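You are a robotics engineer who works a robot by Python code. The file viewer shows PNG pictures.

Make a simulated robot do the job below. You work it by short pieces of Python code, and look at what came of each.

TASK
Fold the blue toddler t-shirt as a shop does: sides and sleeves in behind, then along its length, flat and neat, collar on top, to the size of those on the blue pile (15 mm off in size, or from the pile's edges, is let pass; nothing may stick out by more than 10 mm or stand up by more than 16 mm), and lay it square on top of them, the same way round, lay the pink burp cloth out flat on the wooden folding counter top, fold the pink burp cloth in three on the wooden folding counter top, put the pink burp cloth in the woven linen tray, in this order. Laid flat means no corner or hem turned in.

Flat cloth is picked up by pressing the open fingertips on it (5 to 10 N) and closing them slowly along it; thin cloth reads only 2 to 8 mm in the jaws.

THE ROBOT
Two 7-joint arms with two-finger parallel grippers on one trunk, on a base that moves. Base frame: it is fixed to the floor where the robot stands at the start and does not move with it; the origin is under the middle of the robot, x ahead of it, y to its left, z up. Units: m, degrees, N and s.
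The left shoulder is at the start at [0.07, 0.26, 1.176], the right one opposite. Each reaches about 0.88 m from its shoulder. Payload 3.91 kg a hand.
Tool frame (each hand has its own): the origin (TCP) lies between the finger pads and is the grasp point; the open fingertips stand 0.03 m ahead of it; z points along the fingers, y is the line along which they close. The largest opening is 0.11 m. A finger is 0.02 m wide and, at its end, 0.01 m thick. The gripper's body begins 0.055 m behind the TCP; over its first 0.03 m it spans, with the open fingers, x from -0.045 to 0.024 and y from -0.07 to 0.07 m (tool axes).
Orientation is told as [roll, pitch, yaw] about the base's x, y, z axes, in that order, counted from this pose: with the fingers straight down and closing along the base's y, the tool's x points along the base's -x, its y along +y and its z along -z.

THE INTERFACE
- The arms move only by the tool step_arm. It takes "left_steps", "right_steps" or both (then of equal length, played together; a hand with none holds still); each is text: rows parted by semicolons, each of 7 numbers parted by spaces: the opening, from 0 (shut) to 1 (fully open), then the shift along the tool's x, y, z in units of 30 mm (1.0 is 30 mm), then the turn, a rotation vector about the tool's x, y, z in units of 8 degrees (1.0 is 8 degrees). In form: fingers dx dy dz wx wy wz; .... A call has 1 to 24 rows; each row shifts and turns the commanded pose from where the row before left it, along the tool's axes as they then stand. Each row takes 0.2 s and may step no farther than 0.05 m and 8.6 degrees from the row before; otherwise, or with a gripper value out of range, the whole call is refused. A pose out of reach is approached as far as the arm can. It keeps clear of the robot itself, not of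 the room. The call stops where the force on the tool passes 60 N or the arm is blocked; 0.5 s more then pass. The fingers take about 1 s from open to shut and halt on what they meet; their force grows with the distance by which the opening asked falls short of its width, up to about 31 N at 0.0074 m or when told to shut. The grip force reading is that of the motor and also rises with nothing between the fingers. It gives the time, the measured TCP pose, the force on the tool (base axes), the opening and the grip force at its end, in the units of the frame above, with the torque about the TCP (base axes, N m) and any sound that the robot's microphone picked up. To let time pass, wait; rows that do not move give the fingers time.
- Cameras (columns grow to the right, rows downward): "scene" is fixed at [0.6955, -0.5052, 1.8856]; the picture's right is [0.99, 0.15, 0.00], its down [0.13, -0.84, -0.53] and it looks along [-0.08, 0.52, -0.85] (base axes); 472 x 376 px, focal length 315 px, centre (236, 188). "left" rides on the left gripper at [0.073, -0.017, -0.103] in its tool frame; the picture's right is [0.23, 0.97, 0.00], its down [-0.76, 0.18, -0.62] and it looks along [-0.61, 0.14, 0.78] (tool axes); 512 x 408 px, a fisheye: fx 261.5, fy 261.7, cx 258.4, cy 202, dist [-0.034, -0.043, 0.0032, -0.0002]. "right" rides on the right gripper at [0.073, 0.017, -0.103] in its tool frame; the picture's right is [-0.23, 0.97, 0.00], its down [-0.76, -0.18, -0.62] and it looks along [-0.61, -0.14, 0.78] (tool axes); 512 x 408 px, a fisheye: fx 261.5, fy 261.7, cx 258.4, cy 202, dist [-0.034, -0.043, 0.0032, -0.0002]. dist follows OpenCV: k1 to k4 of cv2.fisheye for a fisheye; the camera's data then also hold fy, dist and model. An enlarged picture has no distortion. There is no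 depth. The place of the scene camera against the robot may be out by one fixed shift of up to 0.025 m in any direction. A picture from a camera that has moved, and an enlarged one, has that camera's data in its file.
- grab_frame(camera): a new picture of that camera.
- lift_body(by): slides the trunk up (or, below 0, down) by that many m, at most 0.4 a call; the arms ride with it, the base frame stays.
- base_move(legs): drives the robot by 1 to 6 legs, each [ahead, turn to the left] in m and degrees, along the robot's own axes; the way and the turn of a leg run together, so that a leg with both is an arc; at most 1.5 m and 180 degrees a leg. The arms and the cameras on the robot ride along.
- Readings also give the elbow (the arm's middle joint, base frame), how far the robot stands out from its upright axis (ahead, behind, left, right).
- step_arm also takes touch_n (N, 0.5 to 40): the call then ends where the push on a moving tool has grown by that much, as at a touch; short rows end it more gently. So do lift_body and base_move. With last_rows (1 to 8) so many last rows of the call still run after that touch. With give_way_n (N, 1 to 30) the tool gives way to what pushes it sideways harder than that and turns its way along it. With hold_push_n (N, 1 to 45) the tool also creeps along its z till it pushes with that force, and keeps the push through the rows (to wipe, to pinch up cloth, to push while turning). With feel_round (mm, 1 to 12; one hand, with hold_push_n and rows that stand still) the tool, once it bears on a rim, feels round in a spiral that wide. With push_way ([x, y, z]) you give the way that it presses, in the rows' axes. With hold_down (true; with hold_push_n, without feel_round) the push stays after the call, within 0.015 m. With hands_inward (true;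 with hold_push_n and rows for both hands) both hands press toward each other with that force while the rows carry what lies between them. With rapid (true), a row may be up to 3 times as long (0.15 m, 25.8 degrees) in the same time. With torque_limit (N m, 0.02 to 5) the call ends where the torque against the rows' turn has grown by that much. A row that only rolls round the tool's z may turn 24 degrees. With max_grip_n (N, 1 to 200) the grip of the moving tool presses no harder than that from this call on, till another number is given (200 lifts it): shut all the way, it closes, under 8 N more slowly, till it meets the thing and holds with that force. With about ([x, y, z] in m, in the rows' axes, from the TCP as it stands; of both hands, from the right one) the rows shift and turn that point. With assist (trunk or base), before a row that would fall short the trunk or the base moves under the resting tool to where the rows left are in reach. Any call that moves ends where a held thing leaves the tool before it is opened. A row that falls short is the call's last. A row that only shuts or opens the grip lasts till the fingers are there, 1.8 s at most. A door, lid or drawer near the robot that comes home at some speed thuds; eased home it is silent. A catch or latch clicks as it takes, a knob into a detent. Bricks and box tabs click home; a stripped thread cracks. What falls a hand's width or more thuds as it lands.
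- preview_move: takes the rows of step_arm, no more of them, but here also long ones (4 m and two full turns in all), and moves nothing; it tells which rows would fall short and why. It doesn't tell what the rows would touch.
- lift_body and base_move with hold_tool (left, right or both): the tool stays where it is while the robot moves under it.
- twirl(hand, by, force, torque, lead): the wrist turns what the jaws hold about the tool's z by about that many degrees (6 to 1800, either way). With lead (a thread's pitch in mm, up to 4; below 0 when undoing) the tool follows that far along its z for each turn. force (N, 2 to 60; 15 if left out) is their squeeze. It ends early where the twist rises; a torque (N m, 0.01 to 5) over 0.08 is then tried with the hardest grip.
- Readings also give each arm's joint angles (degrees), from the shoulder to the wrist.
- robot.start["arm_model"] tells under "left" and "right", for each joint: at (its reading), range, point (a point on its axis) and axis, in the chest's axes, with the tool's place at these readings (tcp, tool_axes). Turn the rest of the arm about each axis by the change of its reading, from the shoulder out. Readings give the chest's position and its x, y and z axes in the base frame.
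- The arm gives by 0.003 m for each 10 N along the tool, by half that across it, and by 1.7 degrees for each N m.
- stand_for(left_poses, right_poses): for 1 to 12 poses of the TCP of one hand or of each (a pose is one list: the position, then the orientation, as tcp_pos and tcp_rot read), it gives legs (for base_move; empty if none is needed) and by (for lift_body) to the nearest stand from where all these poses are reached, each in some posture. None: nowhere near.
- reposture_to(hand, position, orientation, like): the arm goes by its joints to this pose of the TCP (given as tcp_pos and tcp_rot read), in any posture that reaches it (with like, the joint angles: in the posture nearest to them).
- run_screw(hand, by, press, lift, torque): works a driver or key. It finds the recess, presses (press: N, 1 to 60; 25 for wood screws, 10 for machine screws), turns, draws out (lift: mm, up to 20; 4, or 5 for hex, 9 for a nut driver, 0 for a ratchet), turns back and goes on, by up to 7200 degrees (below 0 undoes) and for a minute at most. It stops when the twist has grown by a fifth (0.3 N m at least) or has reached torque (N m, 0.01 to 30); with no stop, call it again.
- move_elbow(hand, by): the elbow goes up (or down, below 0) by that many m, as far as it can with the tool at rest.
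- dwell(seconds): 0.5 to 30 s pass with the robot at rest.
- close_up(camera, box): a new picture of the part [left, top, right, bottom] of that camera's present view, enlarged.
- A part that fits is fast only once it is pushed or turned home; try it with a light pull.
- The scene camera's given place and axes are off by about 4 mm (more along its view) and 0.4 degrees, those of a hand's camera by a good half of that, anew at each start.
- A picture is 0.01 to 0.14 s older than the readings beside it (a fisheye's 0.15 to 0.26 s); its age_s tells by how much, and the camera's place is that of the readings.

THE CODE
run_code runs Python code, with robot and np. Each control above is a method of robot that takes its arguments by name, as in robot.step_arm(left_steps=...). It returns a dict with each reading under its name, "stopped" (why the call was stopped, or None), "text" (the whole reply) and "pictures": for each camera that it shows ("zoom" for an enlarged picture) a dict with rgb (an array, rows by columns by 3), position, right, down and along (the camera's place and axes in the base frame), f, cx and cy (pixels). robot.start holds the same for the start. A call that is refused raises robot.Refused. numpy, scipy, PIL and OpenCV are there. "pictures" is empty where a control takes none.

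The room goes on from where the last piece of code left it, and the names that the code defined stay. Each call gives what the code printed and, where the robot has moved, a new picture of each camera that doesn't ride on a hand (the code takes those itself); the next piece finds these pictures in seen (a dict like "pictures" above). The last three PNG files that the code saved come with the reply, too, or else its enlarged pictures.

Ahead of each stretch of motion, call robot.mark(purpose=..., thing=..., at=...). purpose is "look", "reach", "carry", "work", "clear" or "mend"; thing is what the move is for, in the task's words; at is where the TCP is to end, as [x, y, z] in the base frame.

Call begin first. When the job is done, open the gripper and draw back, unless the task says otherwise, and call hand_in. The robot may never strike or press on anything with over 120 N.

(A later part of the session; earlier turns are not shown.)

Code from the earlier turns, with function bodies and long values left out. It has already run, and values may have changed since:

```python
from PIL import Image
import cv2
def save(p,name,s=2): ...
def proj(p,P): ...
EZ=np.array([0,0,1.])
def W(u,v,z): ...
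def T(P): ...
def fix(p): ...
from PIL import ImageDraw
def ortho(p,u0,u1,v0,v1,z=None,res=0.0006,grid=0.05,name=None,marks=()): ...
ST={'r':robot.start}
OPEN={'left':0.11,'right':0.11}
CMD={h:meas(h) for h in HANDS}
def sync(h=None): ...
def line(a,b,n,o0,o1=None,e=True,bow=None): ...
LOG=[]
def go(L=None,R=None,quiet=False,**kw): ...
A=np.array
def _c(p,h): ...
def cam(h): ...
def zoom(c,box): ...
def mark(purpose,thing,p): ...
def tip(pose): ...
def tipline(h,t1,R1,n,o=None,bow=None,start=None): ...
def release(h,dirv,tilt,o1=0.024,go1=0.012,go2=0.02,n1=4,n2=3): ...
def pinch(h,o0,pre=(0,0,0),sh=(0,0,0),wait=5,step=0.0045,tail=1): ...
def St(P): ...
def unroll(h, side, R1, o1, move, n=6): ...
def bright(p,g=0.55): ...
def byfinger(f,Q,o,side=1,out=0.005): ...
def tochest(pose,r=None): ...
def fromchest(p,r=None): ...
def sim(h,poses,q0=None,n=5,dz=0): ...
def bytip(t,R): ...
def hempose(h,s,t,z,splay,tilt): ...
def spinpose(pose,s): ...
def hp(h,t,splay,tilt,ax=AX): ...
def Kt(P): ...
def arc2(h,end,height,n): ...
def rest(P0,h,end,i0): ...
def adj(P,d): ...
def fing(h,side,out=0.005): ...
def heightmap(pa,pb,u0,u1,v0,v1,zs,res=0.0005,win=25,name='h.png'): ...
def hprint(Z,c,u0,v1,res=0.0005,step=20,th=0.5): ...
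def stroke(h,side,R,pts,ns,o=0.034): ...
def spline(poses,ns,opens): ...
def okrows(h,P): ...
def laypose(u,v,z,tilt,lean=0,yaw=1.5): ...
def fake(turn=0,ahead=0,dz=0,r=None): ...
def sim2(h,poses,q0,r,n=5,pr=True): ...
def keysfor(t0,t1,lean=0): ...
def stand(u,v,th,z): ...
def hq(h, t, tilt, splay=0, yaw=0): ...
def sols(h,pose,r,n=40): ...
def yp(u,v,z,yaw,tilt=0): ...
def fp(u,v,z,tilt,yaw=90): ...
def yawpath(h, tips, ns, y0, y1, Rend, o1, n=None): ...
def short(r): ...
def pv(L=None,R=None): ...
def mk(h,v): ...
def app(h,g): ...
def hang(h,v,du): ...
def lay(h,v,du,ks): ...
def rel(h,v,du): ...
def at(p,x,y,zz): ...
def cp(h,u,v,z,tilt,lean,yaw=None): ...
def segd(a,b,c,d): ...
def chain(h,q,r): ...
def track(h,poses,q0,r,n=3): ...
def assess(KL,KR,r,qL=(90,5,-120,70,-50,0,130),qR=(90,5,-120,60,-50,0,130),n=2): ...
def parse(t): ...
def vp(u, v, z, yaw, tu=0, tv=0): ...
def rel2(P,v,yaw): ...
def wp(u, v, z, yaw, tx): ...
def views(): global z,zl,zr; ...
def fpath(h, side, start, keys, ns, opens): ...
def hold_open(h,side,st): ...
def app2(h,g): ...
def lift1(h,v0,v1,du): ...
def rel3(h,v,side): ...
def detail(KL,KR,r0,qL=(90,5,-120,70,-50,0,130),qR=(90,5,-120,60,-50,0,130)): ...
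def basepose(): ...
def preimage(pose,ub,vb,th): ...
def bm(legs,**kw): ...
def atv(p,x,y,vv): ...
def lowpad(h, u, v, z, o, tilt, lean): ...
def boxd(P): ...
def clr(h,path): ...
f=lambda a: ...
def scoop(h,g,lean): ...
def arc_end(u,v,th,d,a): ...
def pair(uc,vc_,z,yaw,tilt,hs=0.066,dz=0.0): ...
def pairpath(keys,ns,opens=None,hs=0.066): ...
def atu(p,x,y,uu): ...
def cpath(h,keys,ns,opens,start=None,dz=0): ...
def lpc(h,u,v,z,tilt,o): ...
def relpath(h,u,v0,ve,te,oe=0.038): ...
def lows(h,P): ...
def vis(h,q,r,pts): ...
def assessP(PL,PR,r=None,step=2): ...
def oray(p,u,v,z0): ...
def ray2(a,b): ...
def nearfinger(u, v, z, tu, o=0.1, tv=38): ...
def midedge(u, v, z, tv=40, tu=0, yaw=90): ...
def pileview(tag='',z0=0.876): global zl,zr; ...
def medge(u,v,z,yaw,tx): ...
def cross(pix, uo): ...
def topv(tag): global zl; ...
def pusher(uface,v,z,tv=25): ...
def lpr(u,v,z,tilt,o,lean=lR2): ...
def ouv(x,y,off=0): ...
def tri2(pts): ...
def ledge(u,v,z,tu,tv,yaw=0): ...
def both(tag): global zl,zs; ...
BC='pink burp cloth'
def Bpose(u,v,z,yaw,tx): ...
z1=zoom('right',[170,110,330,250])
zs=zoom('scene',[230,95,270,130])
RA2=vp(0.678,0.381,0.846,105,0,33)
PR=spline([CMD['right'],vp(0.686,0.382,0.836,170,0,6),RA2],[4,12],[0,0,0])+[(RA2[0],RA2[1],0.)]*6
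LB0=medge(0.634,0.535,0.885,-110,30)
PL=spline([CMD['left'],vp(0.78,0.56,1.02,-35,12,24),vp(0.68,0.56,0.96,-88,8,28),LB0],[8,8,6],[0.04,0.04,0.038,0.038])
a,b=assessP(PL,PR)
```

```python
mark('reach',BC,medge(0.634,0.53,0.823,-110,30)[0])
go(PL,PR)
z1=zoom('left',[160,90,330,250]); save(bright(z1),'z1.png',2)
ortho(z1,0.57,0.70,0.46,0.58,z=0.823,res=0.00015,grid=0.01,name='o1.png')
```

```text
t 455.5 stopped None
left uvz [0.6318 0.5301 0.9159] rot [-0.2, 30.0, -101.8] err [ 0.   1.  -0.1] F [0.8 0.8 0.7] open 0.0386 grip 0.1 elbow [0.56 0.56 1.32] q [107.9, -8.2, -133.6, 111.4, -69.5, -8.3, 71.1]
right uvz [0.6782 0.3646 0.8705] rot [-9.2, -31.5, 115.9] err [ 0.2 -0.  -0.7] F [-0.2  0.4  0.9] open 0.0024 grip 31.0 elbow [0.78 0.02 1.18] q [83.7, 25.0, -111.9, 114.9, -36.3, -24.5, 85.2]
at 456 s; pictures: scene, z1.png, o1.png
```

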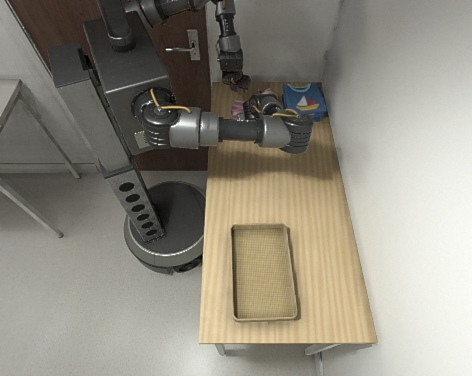

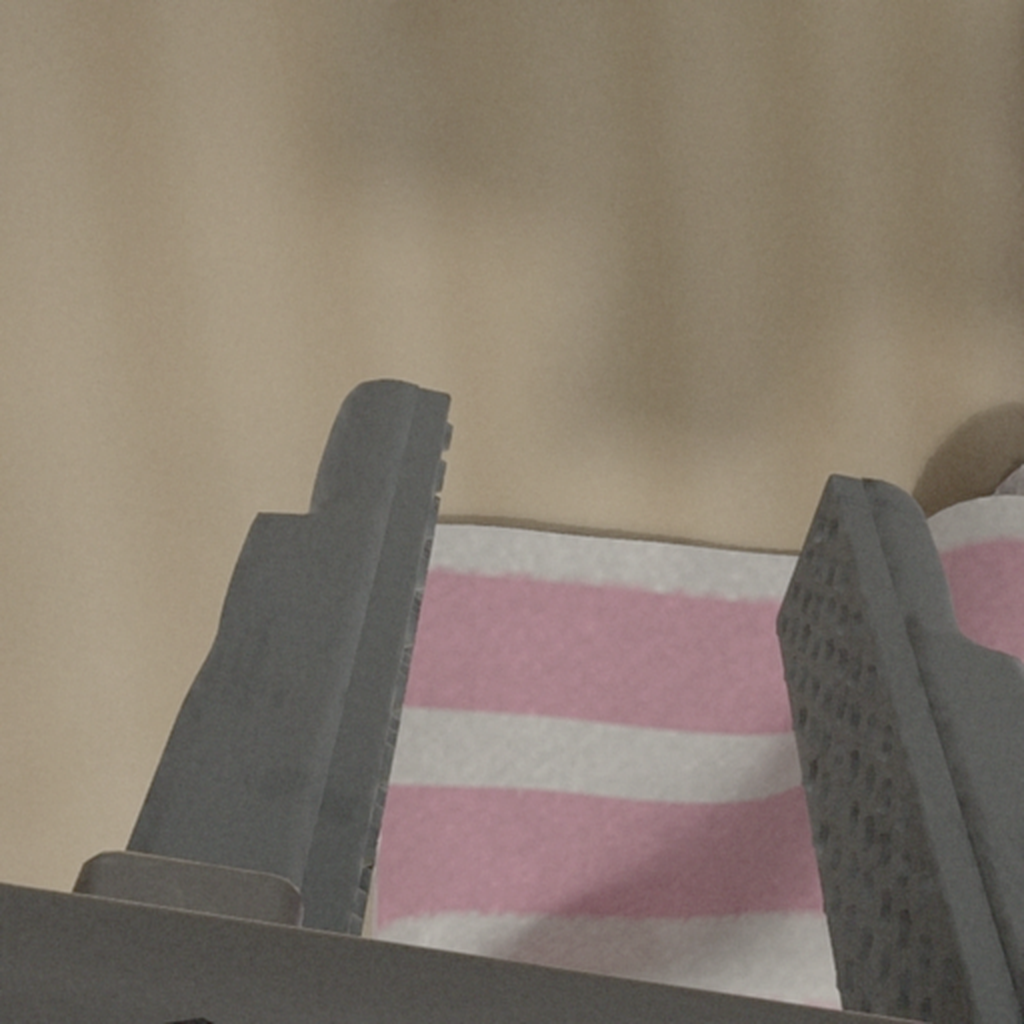

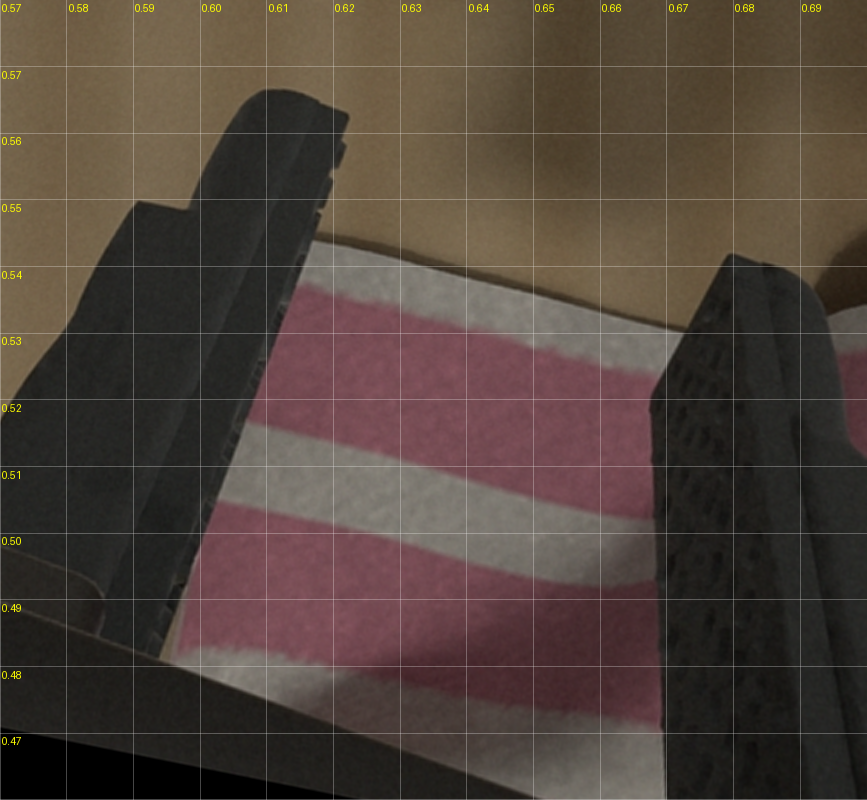

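```python
PL=line(CMD['left'],medge(0.6355,0.523,0.826,-104.5,30),6,0.038)
go(PL,None,quiet=True)
r=go(pinch('left',0.038,wait=5,step=0.004),None,hold_push_n=8)
z1=zoom('left',[170,100,330,250]); save(bright(z1),'z1.png',2)
```

```text
t 465.7 stopped None
left uvz [0.6351 0.5212 0.8525] rot [0.3, 30.4, -95.9] err [ 1.2  4.3 -4.5] F [ 1.9 -0.5  9. ] open 0.0028 grip 6.3 elbow [0.57 0.55 1.25] q [97.1, -10.0, -134.3, 101.4, -72.9, -11.3, 73.2]
right uvz [0.6778 0.3639 0.8708] rot [-9.3, -31.5, 115.9] err [-0.2 -0.8 -0.4] F [-0.1  0.6  0.8] open 0.0024 grip 31.1 elbow [0.78 0.02 1.18] q [83.9, 25.0, -111.9, 115.0, -36.4, -24.4, 85.4]
at 466 s; pictures: scene, z1.png
```

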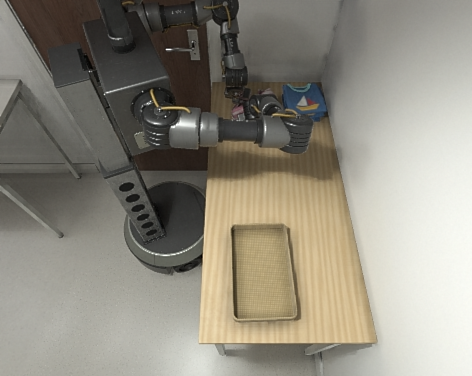

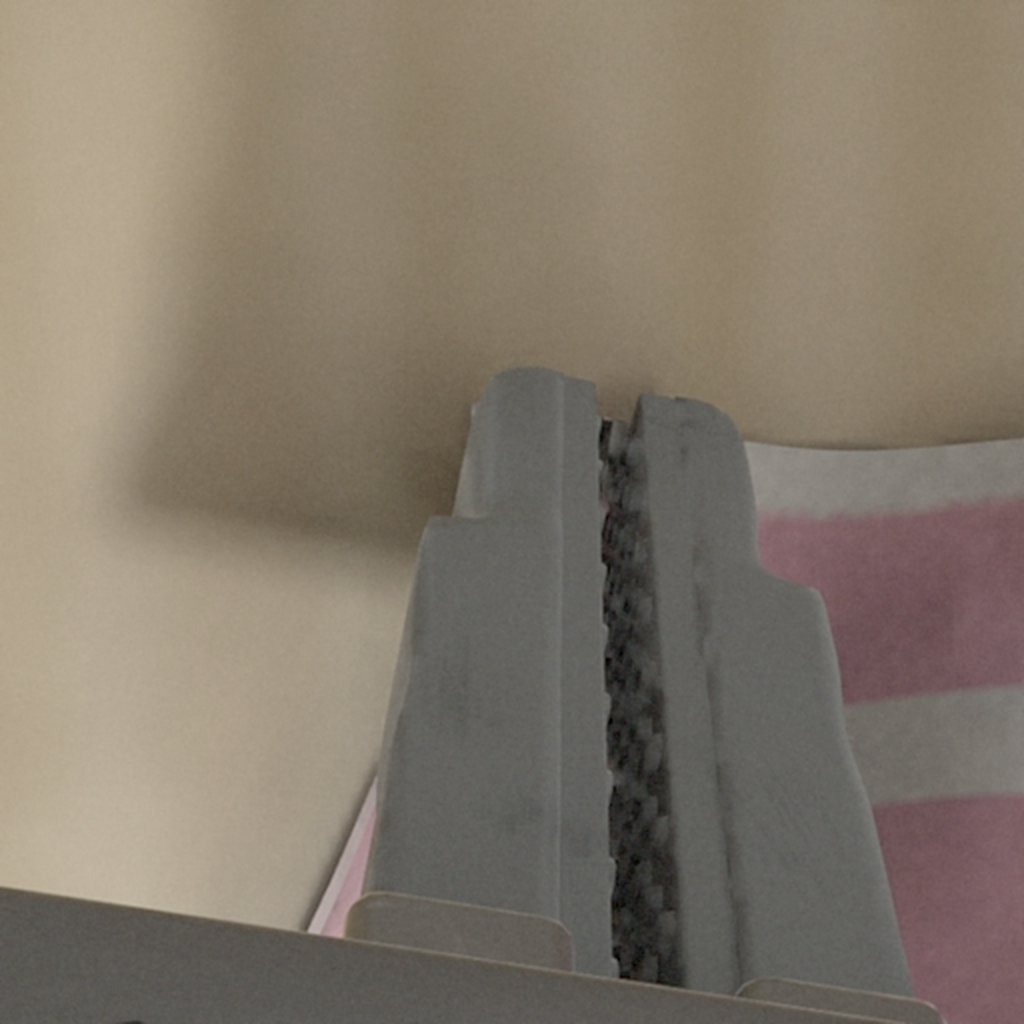

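```python
sync(); CMD['left']=(CMD['left'][0]+0.002*CMD['left'][1][:,2],CMD['left'][1]); OPEN['left']=0.0; OPEN['right']=0.0
ps=cam('scene')
for x,y in[(122,472),(158,357)]: print('other table leg',at(ps,x,y,0.0))
L1=vp(0.595,0.465,1.07,-76,0,22); R1=vp(0.66,0.265,1.07,106,0,8)
PL=spline([CMD['left'],vp(0.625,0.52,0.89,-96,0,29),L1],[4,10],[0,0,0])
PR=spline([CMD['right'],vp(0.672,0.355,0.895,105,0,28),R1],[4,10],[0,0,0])
print(okrows('left',PL),okrows('right',PR)); a,b=assessP(PL,PR)
for (ql,_,_),(qr,_,_) in zip(a,b):
    cl,cr=chain('left',ql,ST['r']),chain('right',qr,ST['r'])
    print(np.round(cl[0][1],2),round(min(segd(x[0],x[1],y[0],y[1])-x[2]-y[2] for x in cl for y in cr),3), round(max(max(x[0][1],x[1][1])+x[2] for x in cl),3))
print([round(np.linalg.norm(tip(l[:2])-tip(r_[:2])),3) for l,r_ in zip(PL,PR)])
for cz in(1.28,1.35,1.42):
  for tilt in(10,25,35):
    r0=stand(0.25,0.02,7,cz)
    KL=[hq('left',(u,0.215,z),t) for u,z,t in[(0.7,1.27,tilt),(0.98,1.26,tilt),(0.85,1.13,tilt*.7),(0.7,0.98,tilt*.3),(0.54,0.825,0)]]
    KR=[hq('right',(u,-0.015,z),t) for u,z,t in[(0.7,1.27,tilt),(0.98,1.26,tilt),(0.85,1.13,tilt*.7),(0.7,0.98,tilt*.3),(0.54,0.825,0)]]
    s_,a,b=assess(KL,KR,r0); print(cz,tilt,{k:float(v) for k,v in s_.items()},np.round(a[1][0]),np.round(a[-1][0]))
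```

```text
other table leg [-0.512  0.197 -0.   ]
other table leg [-0.514  0.643  0.   ]
(np.float64(0.0229), np.float64(2.51)) (np.float64(0.0237), np.float64(2.0))
{'eL': 0.0001, 'eR': 0.0, 'mL': 11.0, 'mR': 12.0, 'd': 0.043, 'wall': 0.075} end q [ 135.   -7. -119.  116.  -65.   28.  103.] [ 126.   24. -108.  131.  -60.   18.  116.] elbows [0.48 0.52 1.48] [0.73 0.   1.43]
[0.57 0.55 1.25] 0.047 0.615
[0.57 0.54 1.28] 0.045 0.606
[0.57 0.53 1.32] 0.043 0.597
[0.55 0.53 1.35] 0.045 0.594
[0.54 0.53 1.4 ] 0.05 0.591
[0.52 0.52 1.43] 0.055 0.587
[0.49 0.52 1.46] 0.06 0.586
[0.48 0.52 1.48] 0.06 0.587
[np.float64(0.164), np.float64(0.166), np.float64(0.169), np.float64(0.172), np.float64(0.175), np.float64(0.179), np.float64(0.183), np.float64(0.188), np.float64(0.192), np.float64(0.197), np.float64(0.201), np.float64(0.205), np.float64(0.208), np.float64(0.21)]
1.28 10 {'eL': 0.0659, 'eR': 0.0334, 'mL': 0.0, 'mR': 0.0, 'd': 0.051, 'wall': 0.031} [ 137.    4. -129.   74.  -65.   45.   60.] [  84.   15. -127.  129.  -62.  -28.  102.]
1.28 25 {'eL': 0.0001, 'eR': 0.0, 'mL': 15.0, 'mR': 17.0, 'd': 0.069, 'wall': 0.031} [ 137.   14. -119.   93.  -62.   22.   72.] [  84.   15. -127.  129.  -62.  -28.  102.]
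1.28 35 {'eL': 0.0, 'eR': 0.0, 'mL': 12.0, 'mR': 15.0, 'd': 0.091, 'wall': 0.05} [ 137.   18. -116.  103.  -62.    7.   79.] [  84.   15. -127.  129.  -62.  -28.  102.]
1.35 10 {'eL': 0.0394, 'eR': 0.0063, 'mL': 0.0, 'mR': 0.0, 'd': 0.039, 'wall': 0.007} [ 130.    8. -125.   82.  -63.   34.   66.] [  73.   17. -125.  118.  -60.  -33.   90.]
1.35 25 {'eL': 0.0, 'eR': 0.0, 'mL': 14.0, 'mR': 15.0, 'd': 0.089, 'wall': 0.031} [ 131.   15. -119.   99.  -60.   12.   76.] [  73.   17. -125.  118.  -60.  -33.   90.]
1.35 35 {'eL': 0.0001, 'eR': 0.0001, 'mL': 6.0, 'mR': 9.0, 'd': 0.101, 'wall': 0.05} [ 131.   17. -119.  108.  -58.   -2.   83.] [  73.   17. -125.  118.  -60.  -33.   90.]
1.42 10 {'eL': 0.0185, 'eR': 0.0, 'mL': 0.0, 'mR': 9.0, 'd': 0.043, 'wall': 0.002} [ 123.   10. -123.   86.  -61.   24.   69.] [  62.   19. -122.  105.  -55.  -36.   75.]
1.42 25 {'eL': 0.0, 'eR': 0.0, 'mL': 10.0, 'mR': 12.0, 'd': 0.102, 'wall': 0.031} [ 123.   16. -120.  102.  -59.    2.   78.] [  62.   19. -122.  105.  -55.  -36.   75.]
1.42 35 {'eL': 0.0, 'eR': 0.0002, 'mL': 3.0, 'mR': 6.0, 'd': 0.102, 'wall': 0.05} [ 126.   16. -125.  111.  -53.  -11.   85.] [  62.   19. -122.  105.  -55.  -36.   75.]
at 466 s; pictures: none, as the robot has not moved
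```

```python
mark('carry',BC,L1[0])
go(PL,PR,max_grip_n=200)
zs=zoom('scene',[200,40,320,150]); save(zs,'zs.png',2)
pl=cam('left'); pr=cam('right')
save(np.hstack([bright(pl),bright(pr)]),'lr.png',1.6)
```

```text
t 469.0 stopped None
left uvz [0.5971 0.4546 1.0964] rot [4.9, 21.3, -66.7] err [ 2.1  0.8 -1.4] F [0.5 0.5 0.2] open 0.0027 grip 6.8 elbow [0.49 0.54 1.47] q [131.6, -5.8, -115.0, 115.0, -70.7, 27.7, 101.0]
right uvz [0.6607 0.261  1.0997] rot [-2.2, -7.8, 114.6] err [ 0.7  0.1 -0. ] F [-0.1  0.4  0.6] open 0.0024 grip 30.8 elbow [0.74 0.   1.42] q [123.4, 25.4, -104.0, 130.9, -63.9, 18.0, 115.6]
at 470 s; pictures: scene, zs.png, lr.png
```

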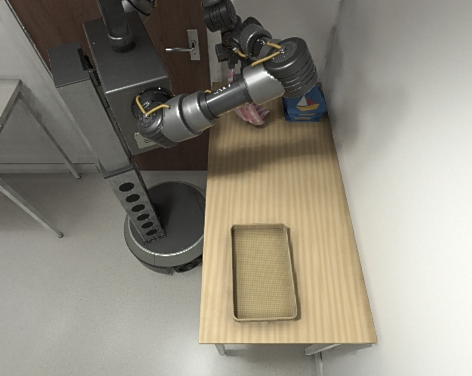

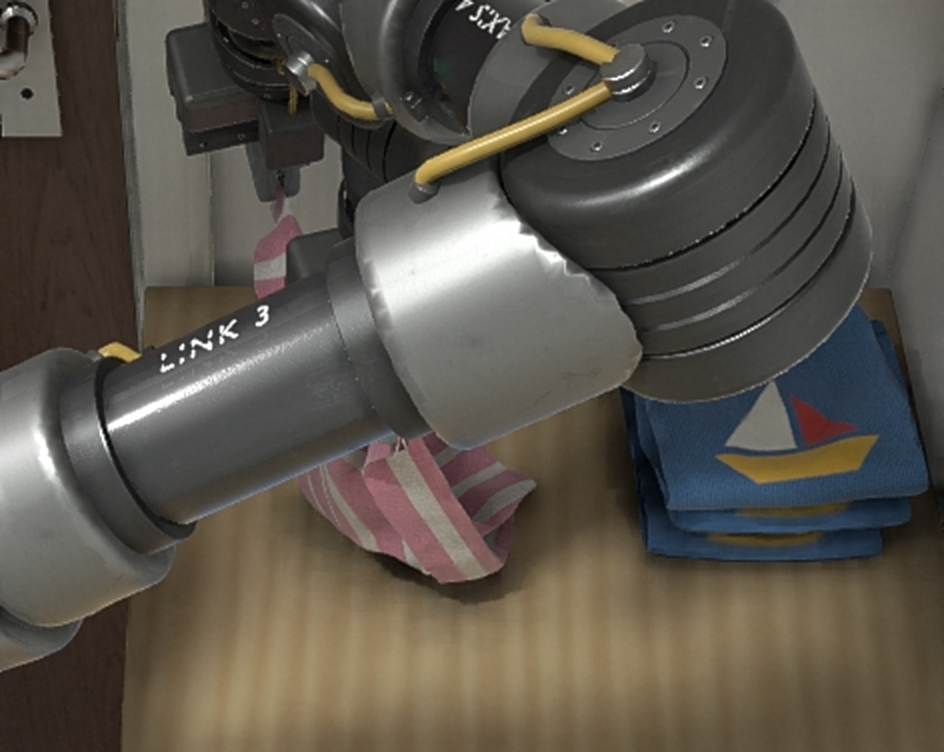

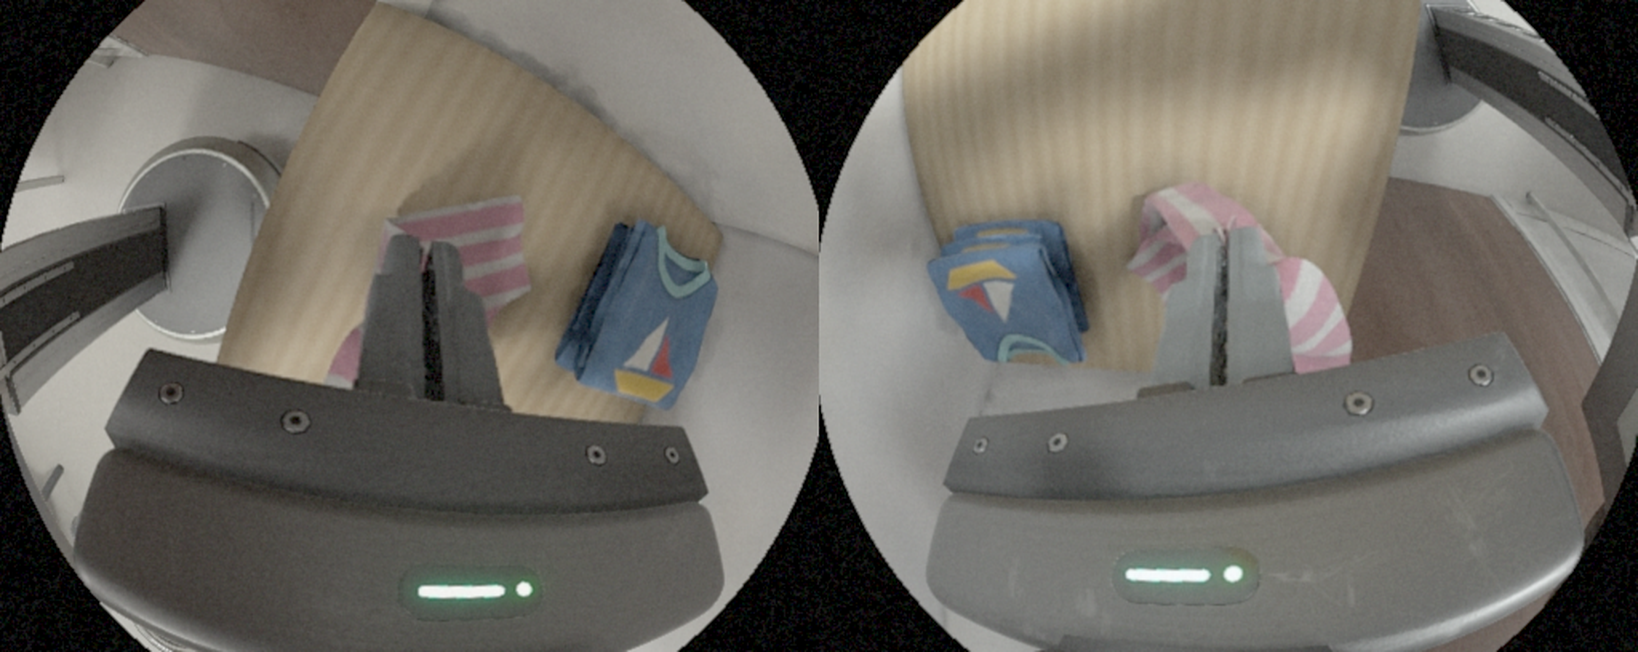

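```python
print(arc_end(0.239,0.214,23.6,-0.29,8))
mark('carry',BC,W(0.29,0.39,1.24))
r=robot.lift_body(by=0.14); ST['r']=r; LOG.append(r['text']); sync()
bm([[-0.29,8]])
zs=zoom('scene',[100,20,260,160]); save(zs,'zs.png',2)
pl=cam('left'); pr=cam('right')
save(np.hstack([bright(pl),bright(pr)]),'lr.png',1.6)
```

```text
(np.float64(-0.017790325155364217), np.float64(0.07975326224158644), 31.6)
t 474.5 stopped None
left uvz [0.3014 0.3694 1.2373] rot [5.0, 21.3, -58.4] err [0. 0. 0.] F [0.3 0.4 0.4] open 0.0027 grip 6.0 elbow [0.18 0.44 1.61] q [131.9, -5.8, -115.1, 115.0, -70.4, 27.9, 101.0]
right uvz [0.3929 0.1871 1.2401] rot [-2.3, -7.6, 122.8] err [0. 0. 0.] F [-0.3  0.2  0.4] open 0.0024 grip 30.9 elbow [ 0.51 -0.06  1.56] q [123.7, 25.2, -104.3, 130.8, -63.9, 18.1, 115.7]
base [-0.015  0.081  0.   ] 31.54 [-0.0306, 0.0788, 1.3675] [0.47, 0.28, 0.32, 0.46]
at 475 s; pictures: scene, zs.png, lr.png
```

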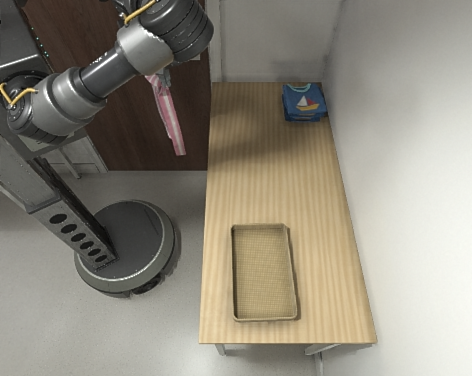

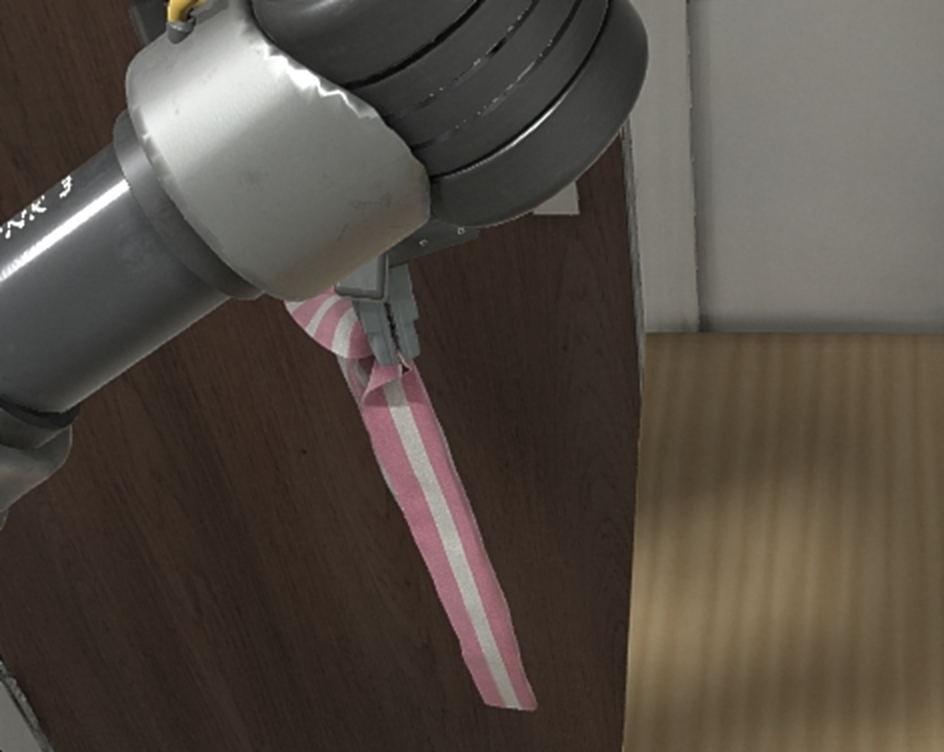

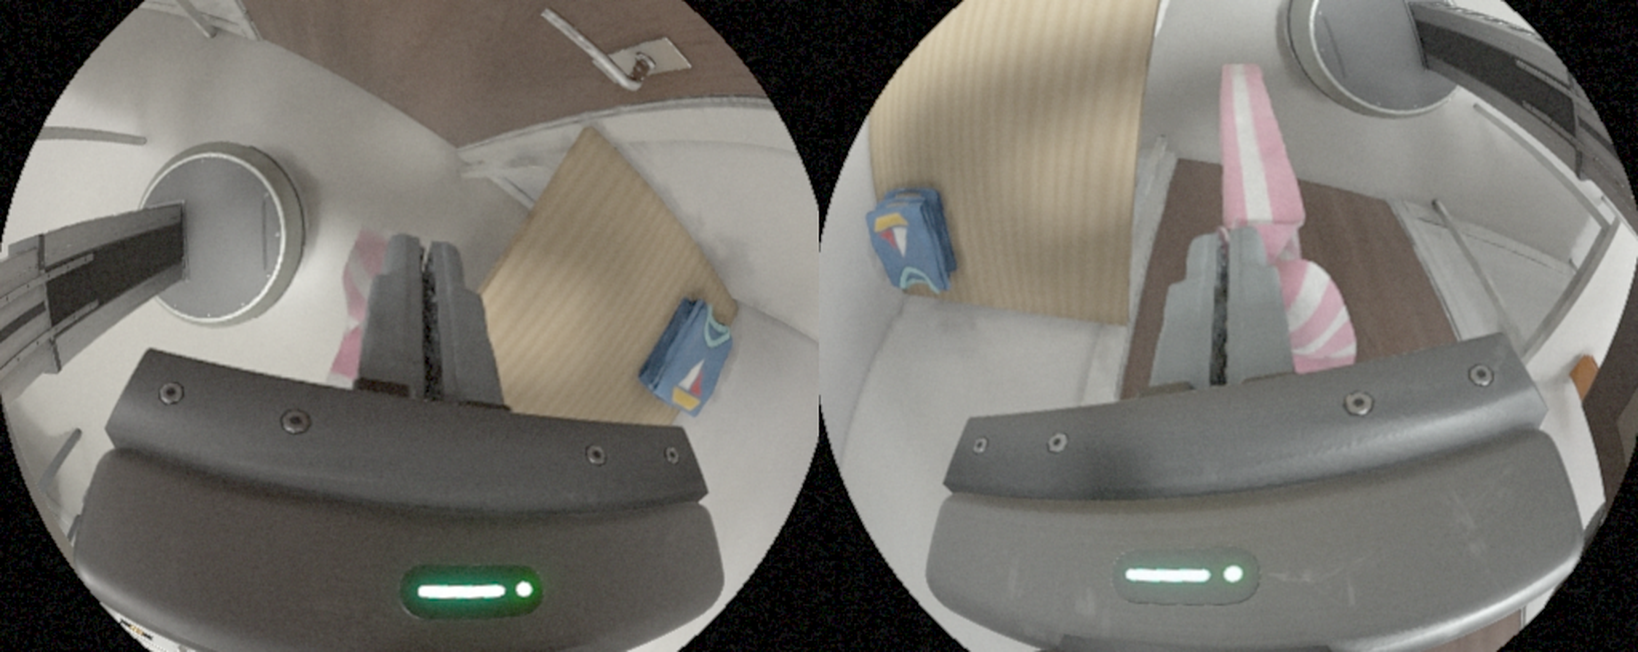

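```python
mark('carry',BC,W(0.39,-0.05,1.24))
bm([[0,-65]])
ps=cam('scene')
zs=zoom('scene',[80,80,240,260]); save(zs,'zs.png',2)
pl=cam('left'); pr=cam('right')
save(np.hstack([bright(pl),bright(pr)]),'lr.png',1.6)
```

```text
t 478.6 stopped None
left uvz [ 0.3788 -0.0852  1.2363] rot [4.9, 21.3, -123.4] err [0. 0. 0.] F [ 0.9 -0.   0.3] open 0.0027 grip 5.8 elbow [0.39 0.05 1.61] q [131.9, -5.9, -115.1, 115.0, -70.5, 27.9, 101.0]
right uvz [ 0.2517 -0.2449  1.2389] rot [-2.1, -7.5, 57.5] err [0. 0. 0.] F [0.7 0.4 0.5] open 0.0024 grip 31.1 elbow [ 0.08 -0.45  1.56] q [123.6, 25.2, -104.2, 130.9, -64.0, 18.1, 116.0]
base [-0.019  0.083  0.   ] -33.26 [-0.0285, 0.0806, 1.3674] [0.47, 0.28, 0.32, 0.46]
at 479 s; pictures: scene, zs.png, lr.png
```

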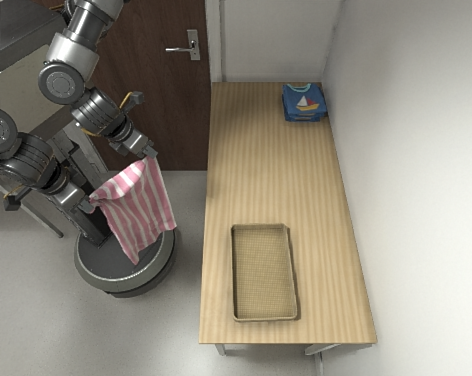

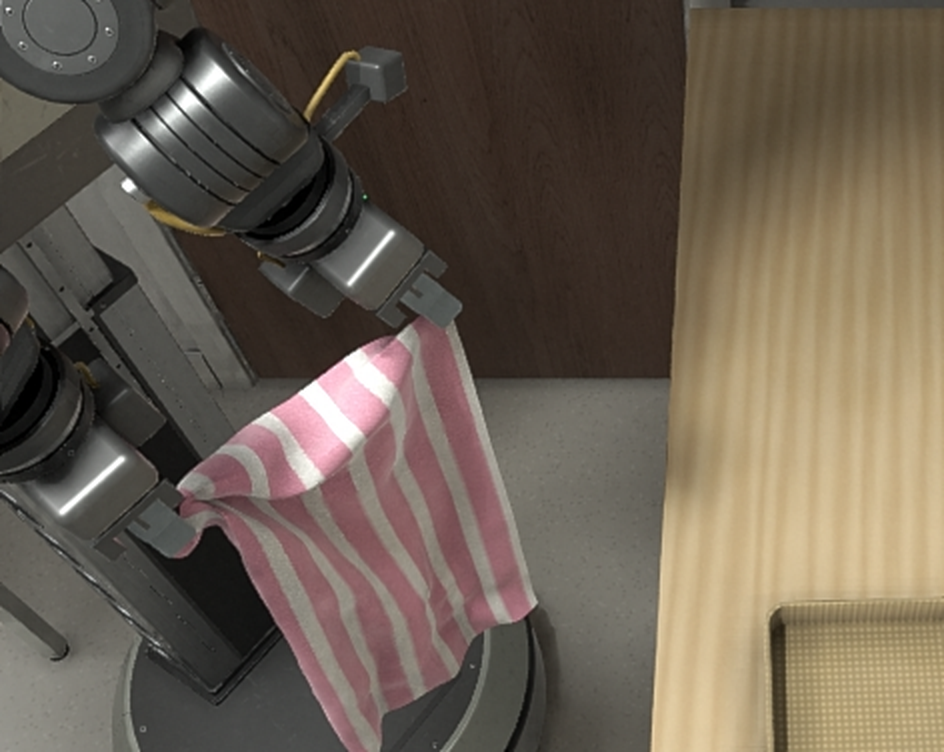

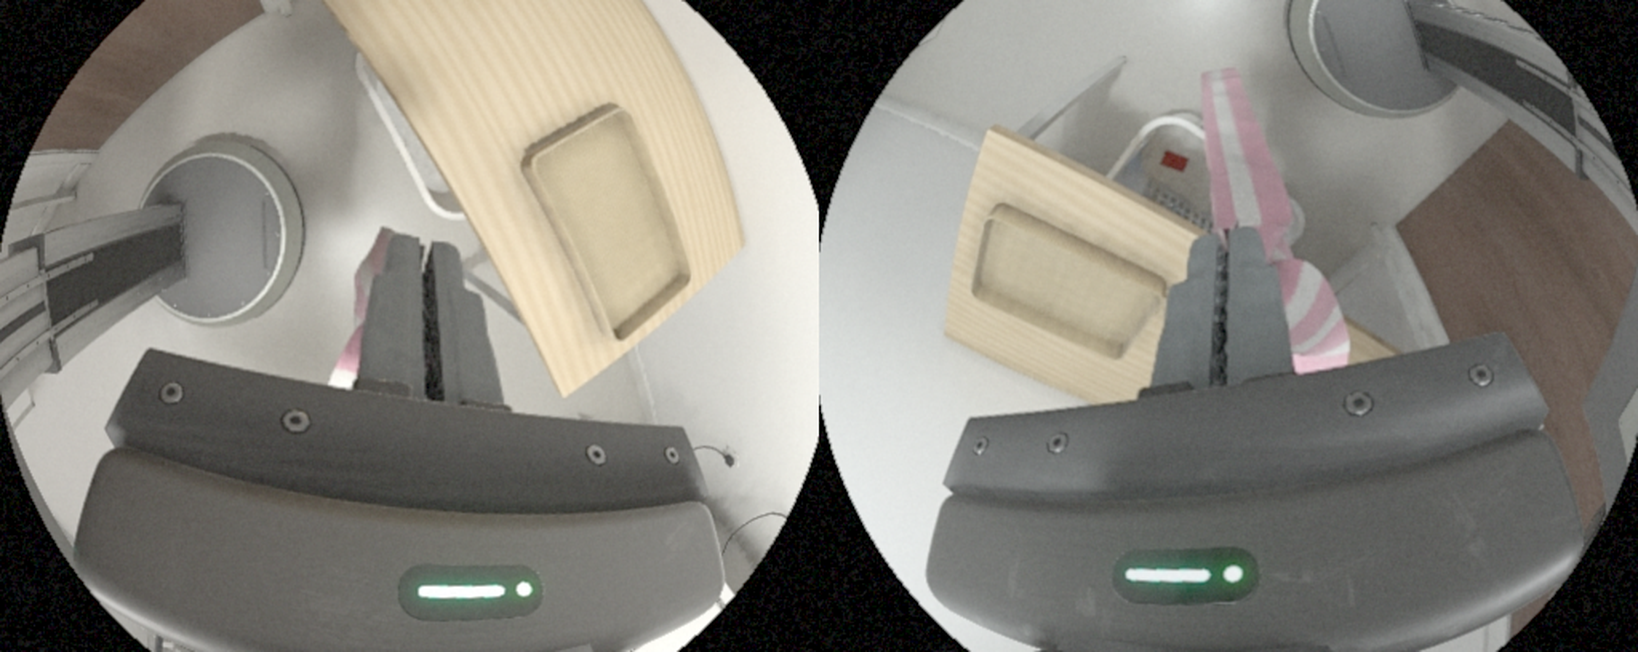

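```python
zs=zoom('scene',[80,135,190,275]); save(zs,'zs.png',2)
tl,tr=tip(CMD['left']),tip(CMD['right']); e=(tl-tr); e[2]=0; e/=np.linalg.norm(e); nrm=np.cross(e,EZ)
print(T(tl),T(tr),np.linalg.norm(tl-tr))
# rectify onto the vertical plane through the fingertips
p=fix(zs); res=0.0006
ss=np.arange(-0.08,0.30,res); zz=np.arange(1.28,0.68,-res); S,Z=np.meshgrid(ss,zz)
P=A([tr[0],tr[1],0])+S[...,None]*e+Z[...,None]*EZ
px=proj(p,P).astype(np.float32); im=cv2.remap(p['rgb'],px[...,0]-.5,px[...,1]-.5,cv2.INTER_CUBIC)
I=Image.fromarray(im); d=ImageDraw.Draw(I,'RGBA')
for s in np.arange(-0.05,0.3,0.05): x=(s+0.08)/res; d.line([x,0,x,I.height],fill=(255,255,255,80)); d.text((x+2,2),'%.2f'%s,fill=(255,255,0,255))
for z in np.arange(0.7,1.28,0.05): y=(1.28-z)/res; d.line([0,y,I.width,y],fill=(255,255,255,80)); d.text((2,y+2),'%.2f'%z,fill=(255,255,0,255))
I.save('o1.png')
pl=cam('left'); pr=cam('right')
a1=ortho(pl,0.2,0.9,-0.6,0.4,z=0.3,res=0.0015,grid=0.1,name='t1.png'); a2=ortho(pr,0.2,0.9,-0.6,0.4,z=0.3,res=0.0015,grid=0.1,name='t2.png')
save(np.hstack([np.array(Image.open('t1.png')),np.array(Image.open('t2.png'))]),'o2.png',1.3)
```

```text
[ 0.38799801 -0.07887629  1.20845141] [ 0.25505259 -0.24265671  1.20917663] 0.2109479501858227
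at 481 s; pictures: t1.png, t2.png, o2.png
```

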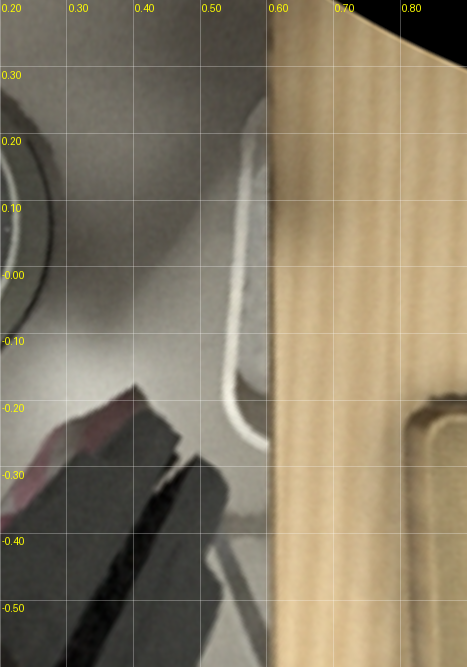

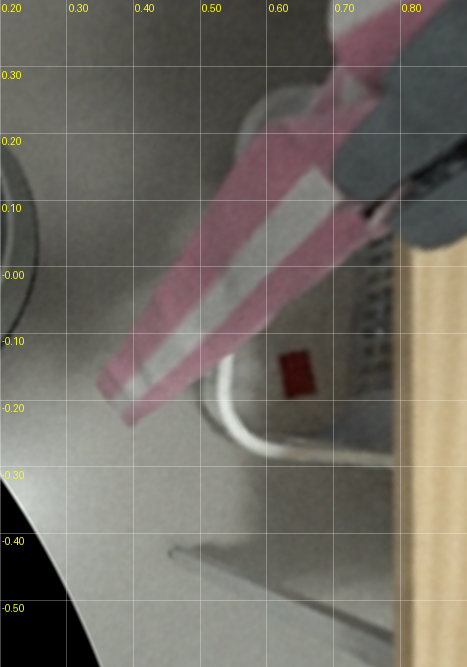

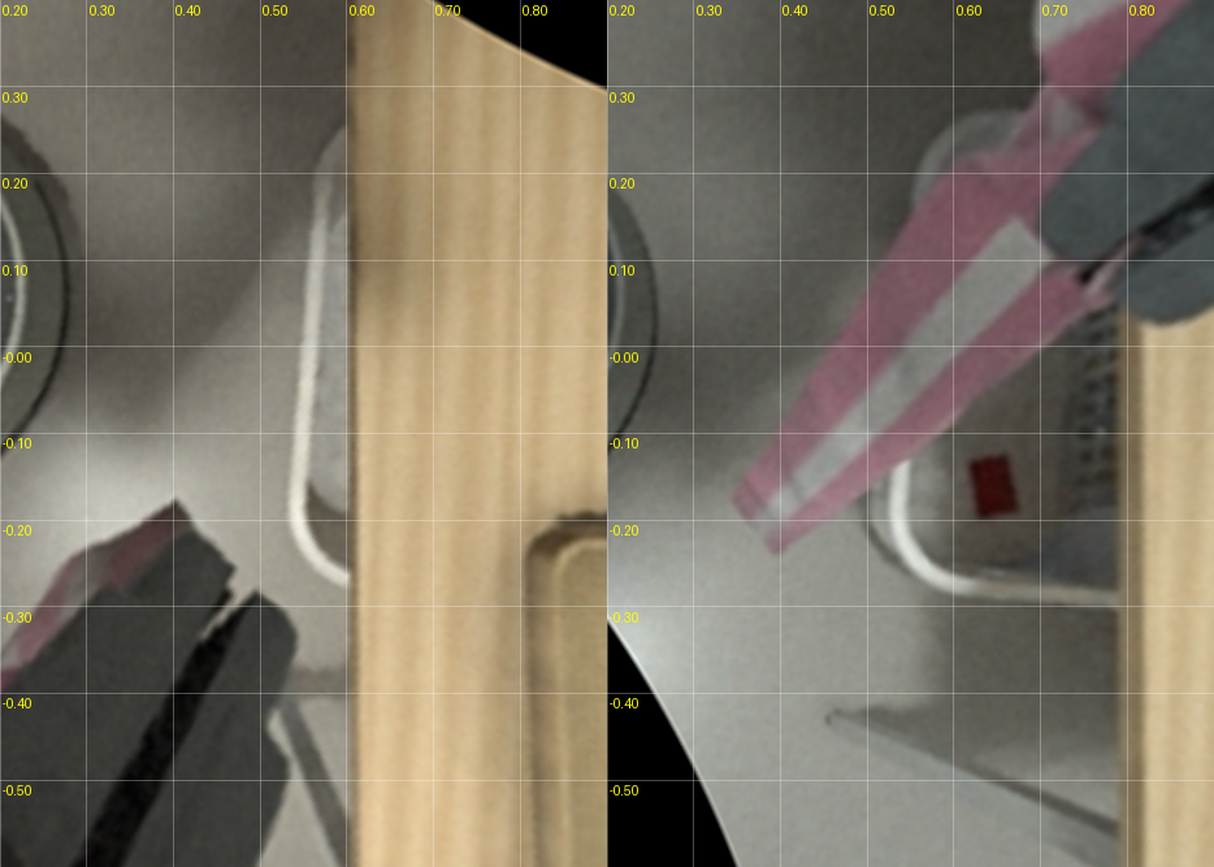

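View o1.png

```text
The path o1.png is not an absolute path, it should start with `/`. Maybe you meant /o1.png?
```

```python
save(zs,'zs.png',2); I.save('o1.png')
```

```text
at 481 s; pictures: zs.png, o1.png
```

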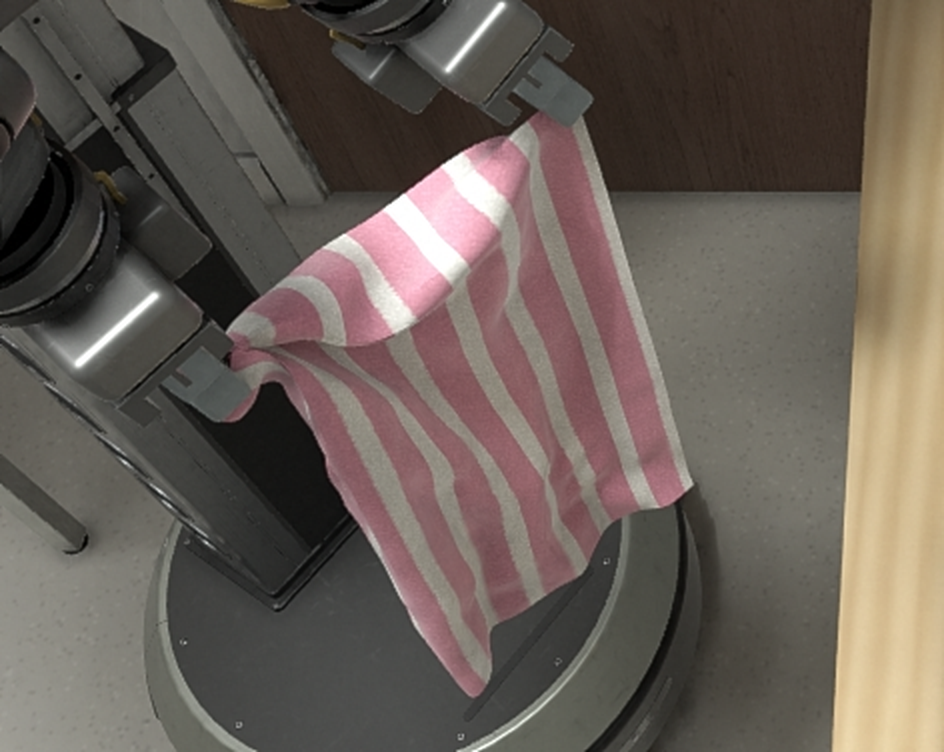

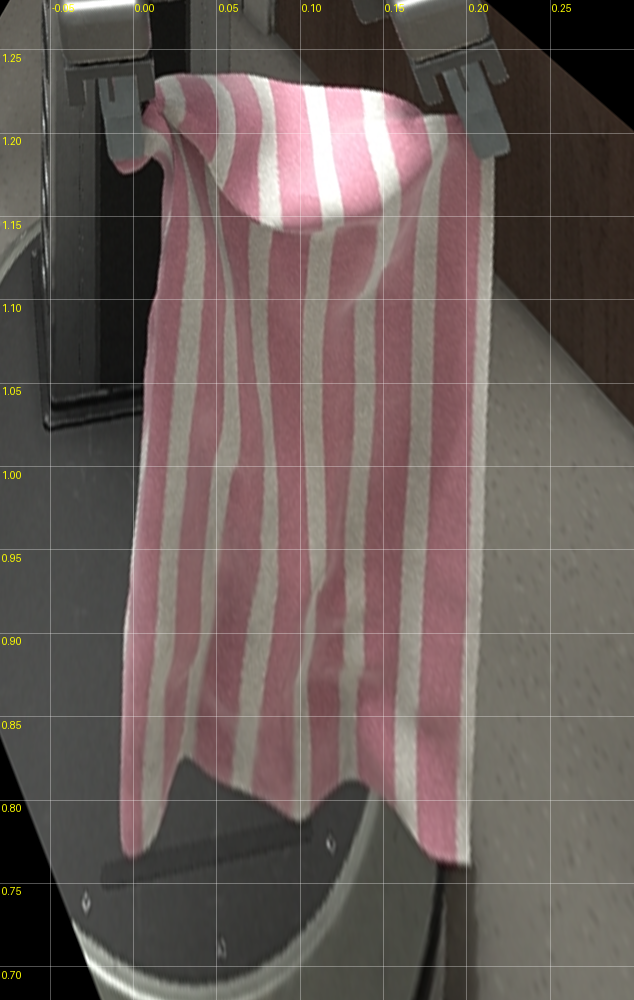

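```python
sync(); OPEN['left']=0.0; OPEN['right']=0.0
VC=0.10
def hold(u,z,tilt,d=0.228,sl=-14,sr=4):
    return hq('left',(u,VC+d/2,z),tilt,sl),hq('right',(u,VC-d/2,z),tilt,sr)
print(arc_end(-0.019,0.083,-33.26,0.268,40))
Lh,Rh=hold(0.72,1.275,10)
Lp,Rp=preimage(Lh,0.237,0.023,6.5),preimage(Rh,0.237,0.023,6.5)
PL=line(CMD['left'],Lp,8,0.); PR=line(CMD['right'],Rp,8,0.)
print(okrows('left',PL),okrows('right',PR),np.round(T(tip(Lp)),3),np.round(T(tip(Rp)),3)); assessP(PL,PR)
print([round(np.linalg.norm(tip(l[:2])-tip(r_[:2])),3) for l,r_ in zip(PL,PR)])
r0=stand(0.237,0.023,6.5,1.367)
K=[hold(*k) for k in[(0.72,1.275,10),(0.99,1.26,28),(0.85,1.11,20),(0.7,0.96,8),(0.54,0.825,0)]]
detail([k[0] for k in K],[k[1] for k in K],r0)
```

```text
(np.float64(0.23658969982857528), np.float64(0.022769530421109622), 6.740000000000002)
(np.float64(0.018), np.float64(1.57)) (np.float64(0.0159), np.float64(1.42)) [ 0.475 -0.079  1.275] [ 0.329 -0.254  1.275]
{'eL': 0.0, 'eR': 0.0, 'mL': 16.0, 'mR': 13.0, 'd': 0.058, 'wall': 0.362} end q [ 140.    5. -124.  109.  -64.   30.   89.] [ 136.   15. -113.  115.  -60.   25.  107.] elbows [0.4  0.13 1.65] [ 0.09 -0.38  1.63]
[np.float64(0.212), np.float64(0.214), np.float64(0.217), np.float64(0.219), np.float64(0.222), np.float64(0.225), np.float64(0.227), np.float64(0.228)]
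{'eL': 0.0002, 'eR': 0.0, 'mL': 10.0, 'mR': 22.0, 'd': 0.042, 'wall': 0.024}
left [ 140    5 -124  108  -64   29   87] 0.0 elbow [0.53 0.33 1.65] umax body 0.789 vmax upper 0.39 zmin upper 1.302
left [ 113  -13 -133   35  -68   23   48] 0.0002 elbow [0.63 0.22 1.49] umax body 1.026 vmax upper 0.354 zmin body 1.284
left [ 111    2 -125   86  -67    0   78] 0.0 elbow [0.63 0.32 1.48] umax body 0.901 vmax upper 0.382 zmin body 1.146
left [  96    3 -128  104  -66   -9   94] 0.0 elbow [0.65 0.33 1.39] umax body 0.772 vmax upper 0.39 zmin body 1.011
left [  73    2 -131  108  -69  -25  104] 0.0 elbow [0.63 0.32 1.24] umax upper 0.695 vmax upper 0.383 zmin body 0.884
right [ 136   14 -113  114  -60   25  106] 0.0 elbow [ 0.61 -0.26  1.63] umax body 0.788 vmax body 0.025 zmin upper 1.302
right [ 119    4 -125   63  -58   16   69] 0.0 elbow [ 0.67 -0.19  1.54] umax body 1.023 vmax fore 0.028 zmin body 1.289
right [ 110   13 -118   97  -60   -4   90] 0.0 elbow [ 0.7  -0.24  1.48] umax body 0.899 vmax body 0.025 zmin body 1.151
right [  93   11 -120  111  -59  -16  103] 0.0 elbow [ 0.71 -0.23  1.37] umax upper 0.778 vmax fore 0.025 zmin body 1.017
right [  69    7 -123  111  -59  -34  108] 0.0 elbow [ 0.68 -0.21  1.21] umax upper 0.744 vmax fore 0.034 zmin body 0.889
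at 481 s; pictures: none, as the robot has not moved
```

```python
mark('carry',BC,Lh[0])
go(PL,PR)
zs=zoom('scene',[90,115,210,255]); save(zs,'zs.png',2)
```

```text
t 482.8 stopped None
left uvz [ 0.4658 -0.0819  1.3037] rot [10.3, 14.1, -118.9] err [-0.6 -0.4  0. ] F [0.6 0.  0. ] open 0.0027 grip 6.5 elbow [0.42 0.13 1.63] q [136.6, 6.7, -118.4, 108.0, -71.4, 27.6, 87.0]
right uvz [ 0.3233 -0.2531  1.3046] rot [-9.9, -4.1, 59.4] err [-0.4 -0.4  0.1] F [0.6 0.5 0.4] open 0.0024 grip 31.3 elbow [ 0.1 -0.4  1.6] q [129.8, 16.8, -104.0, 114.5, -70.2, 23.1, 105.4]
at 483 s; pictures: scene, zs.png
```

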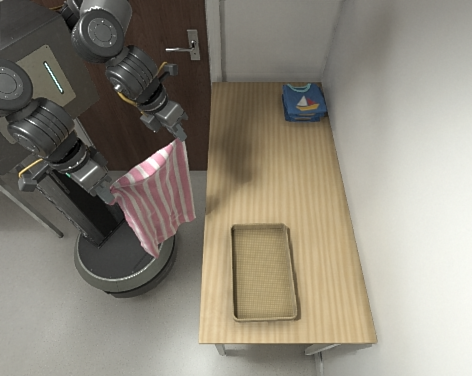

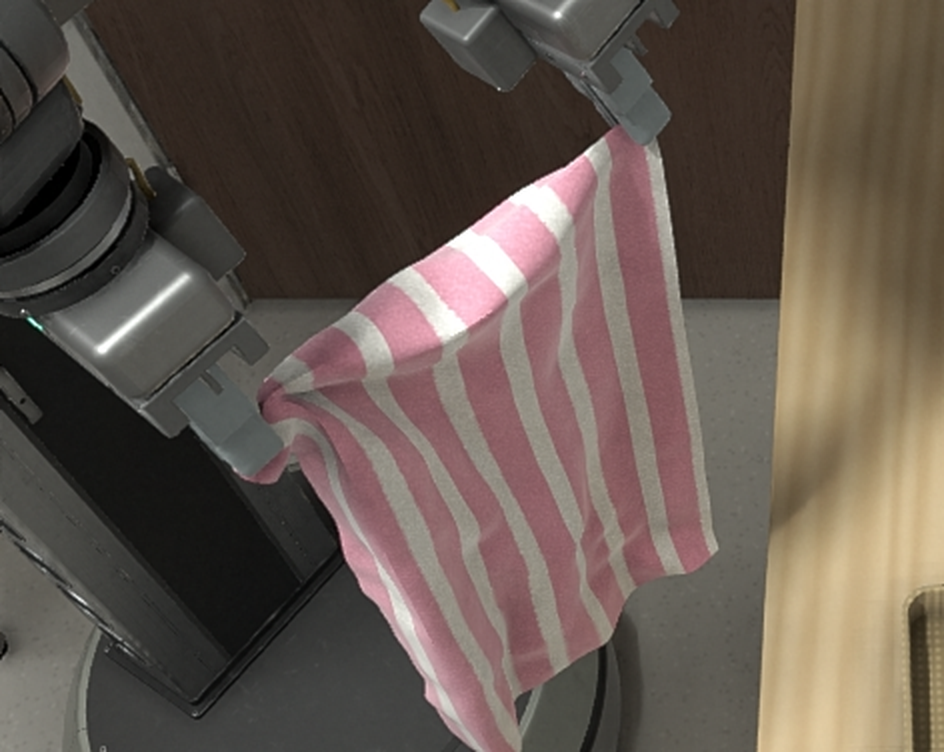

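```python
zs=zoom('scene',[100,170,145,215]); save(zs,'zs.png',2)
z1=zoom('right',[200,20,360,250]); save(bright(z1),'z1.png',1.6)
z2=zoom('scene',[95,125,215,275]); save(z2,'z2.png',2)
```

```text
at 484 s; pictures: zs.png, z1.png, z2.png
```

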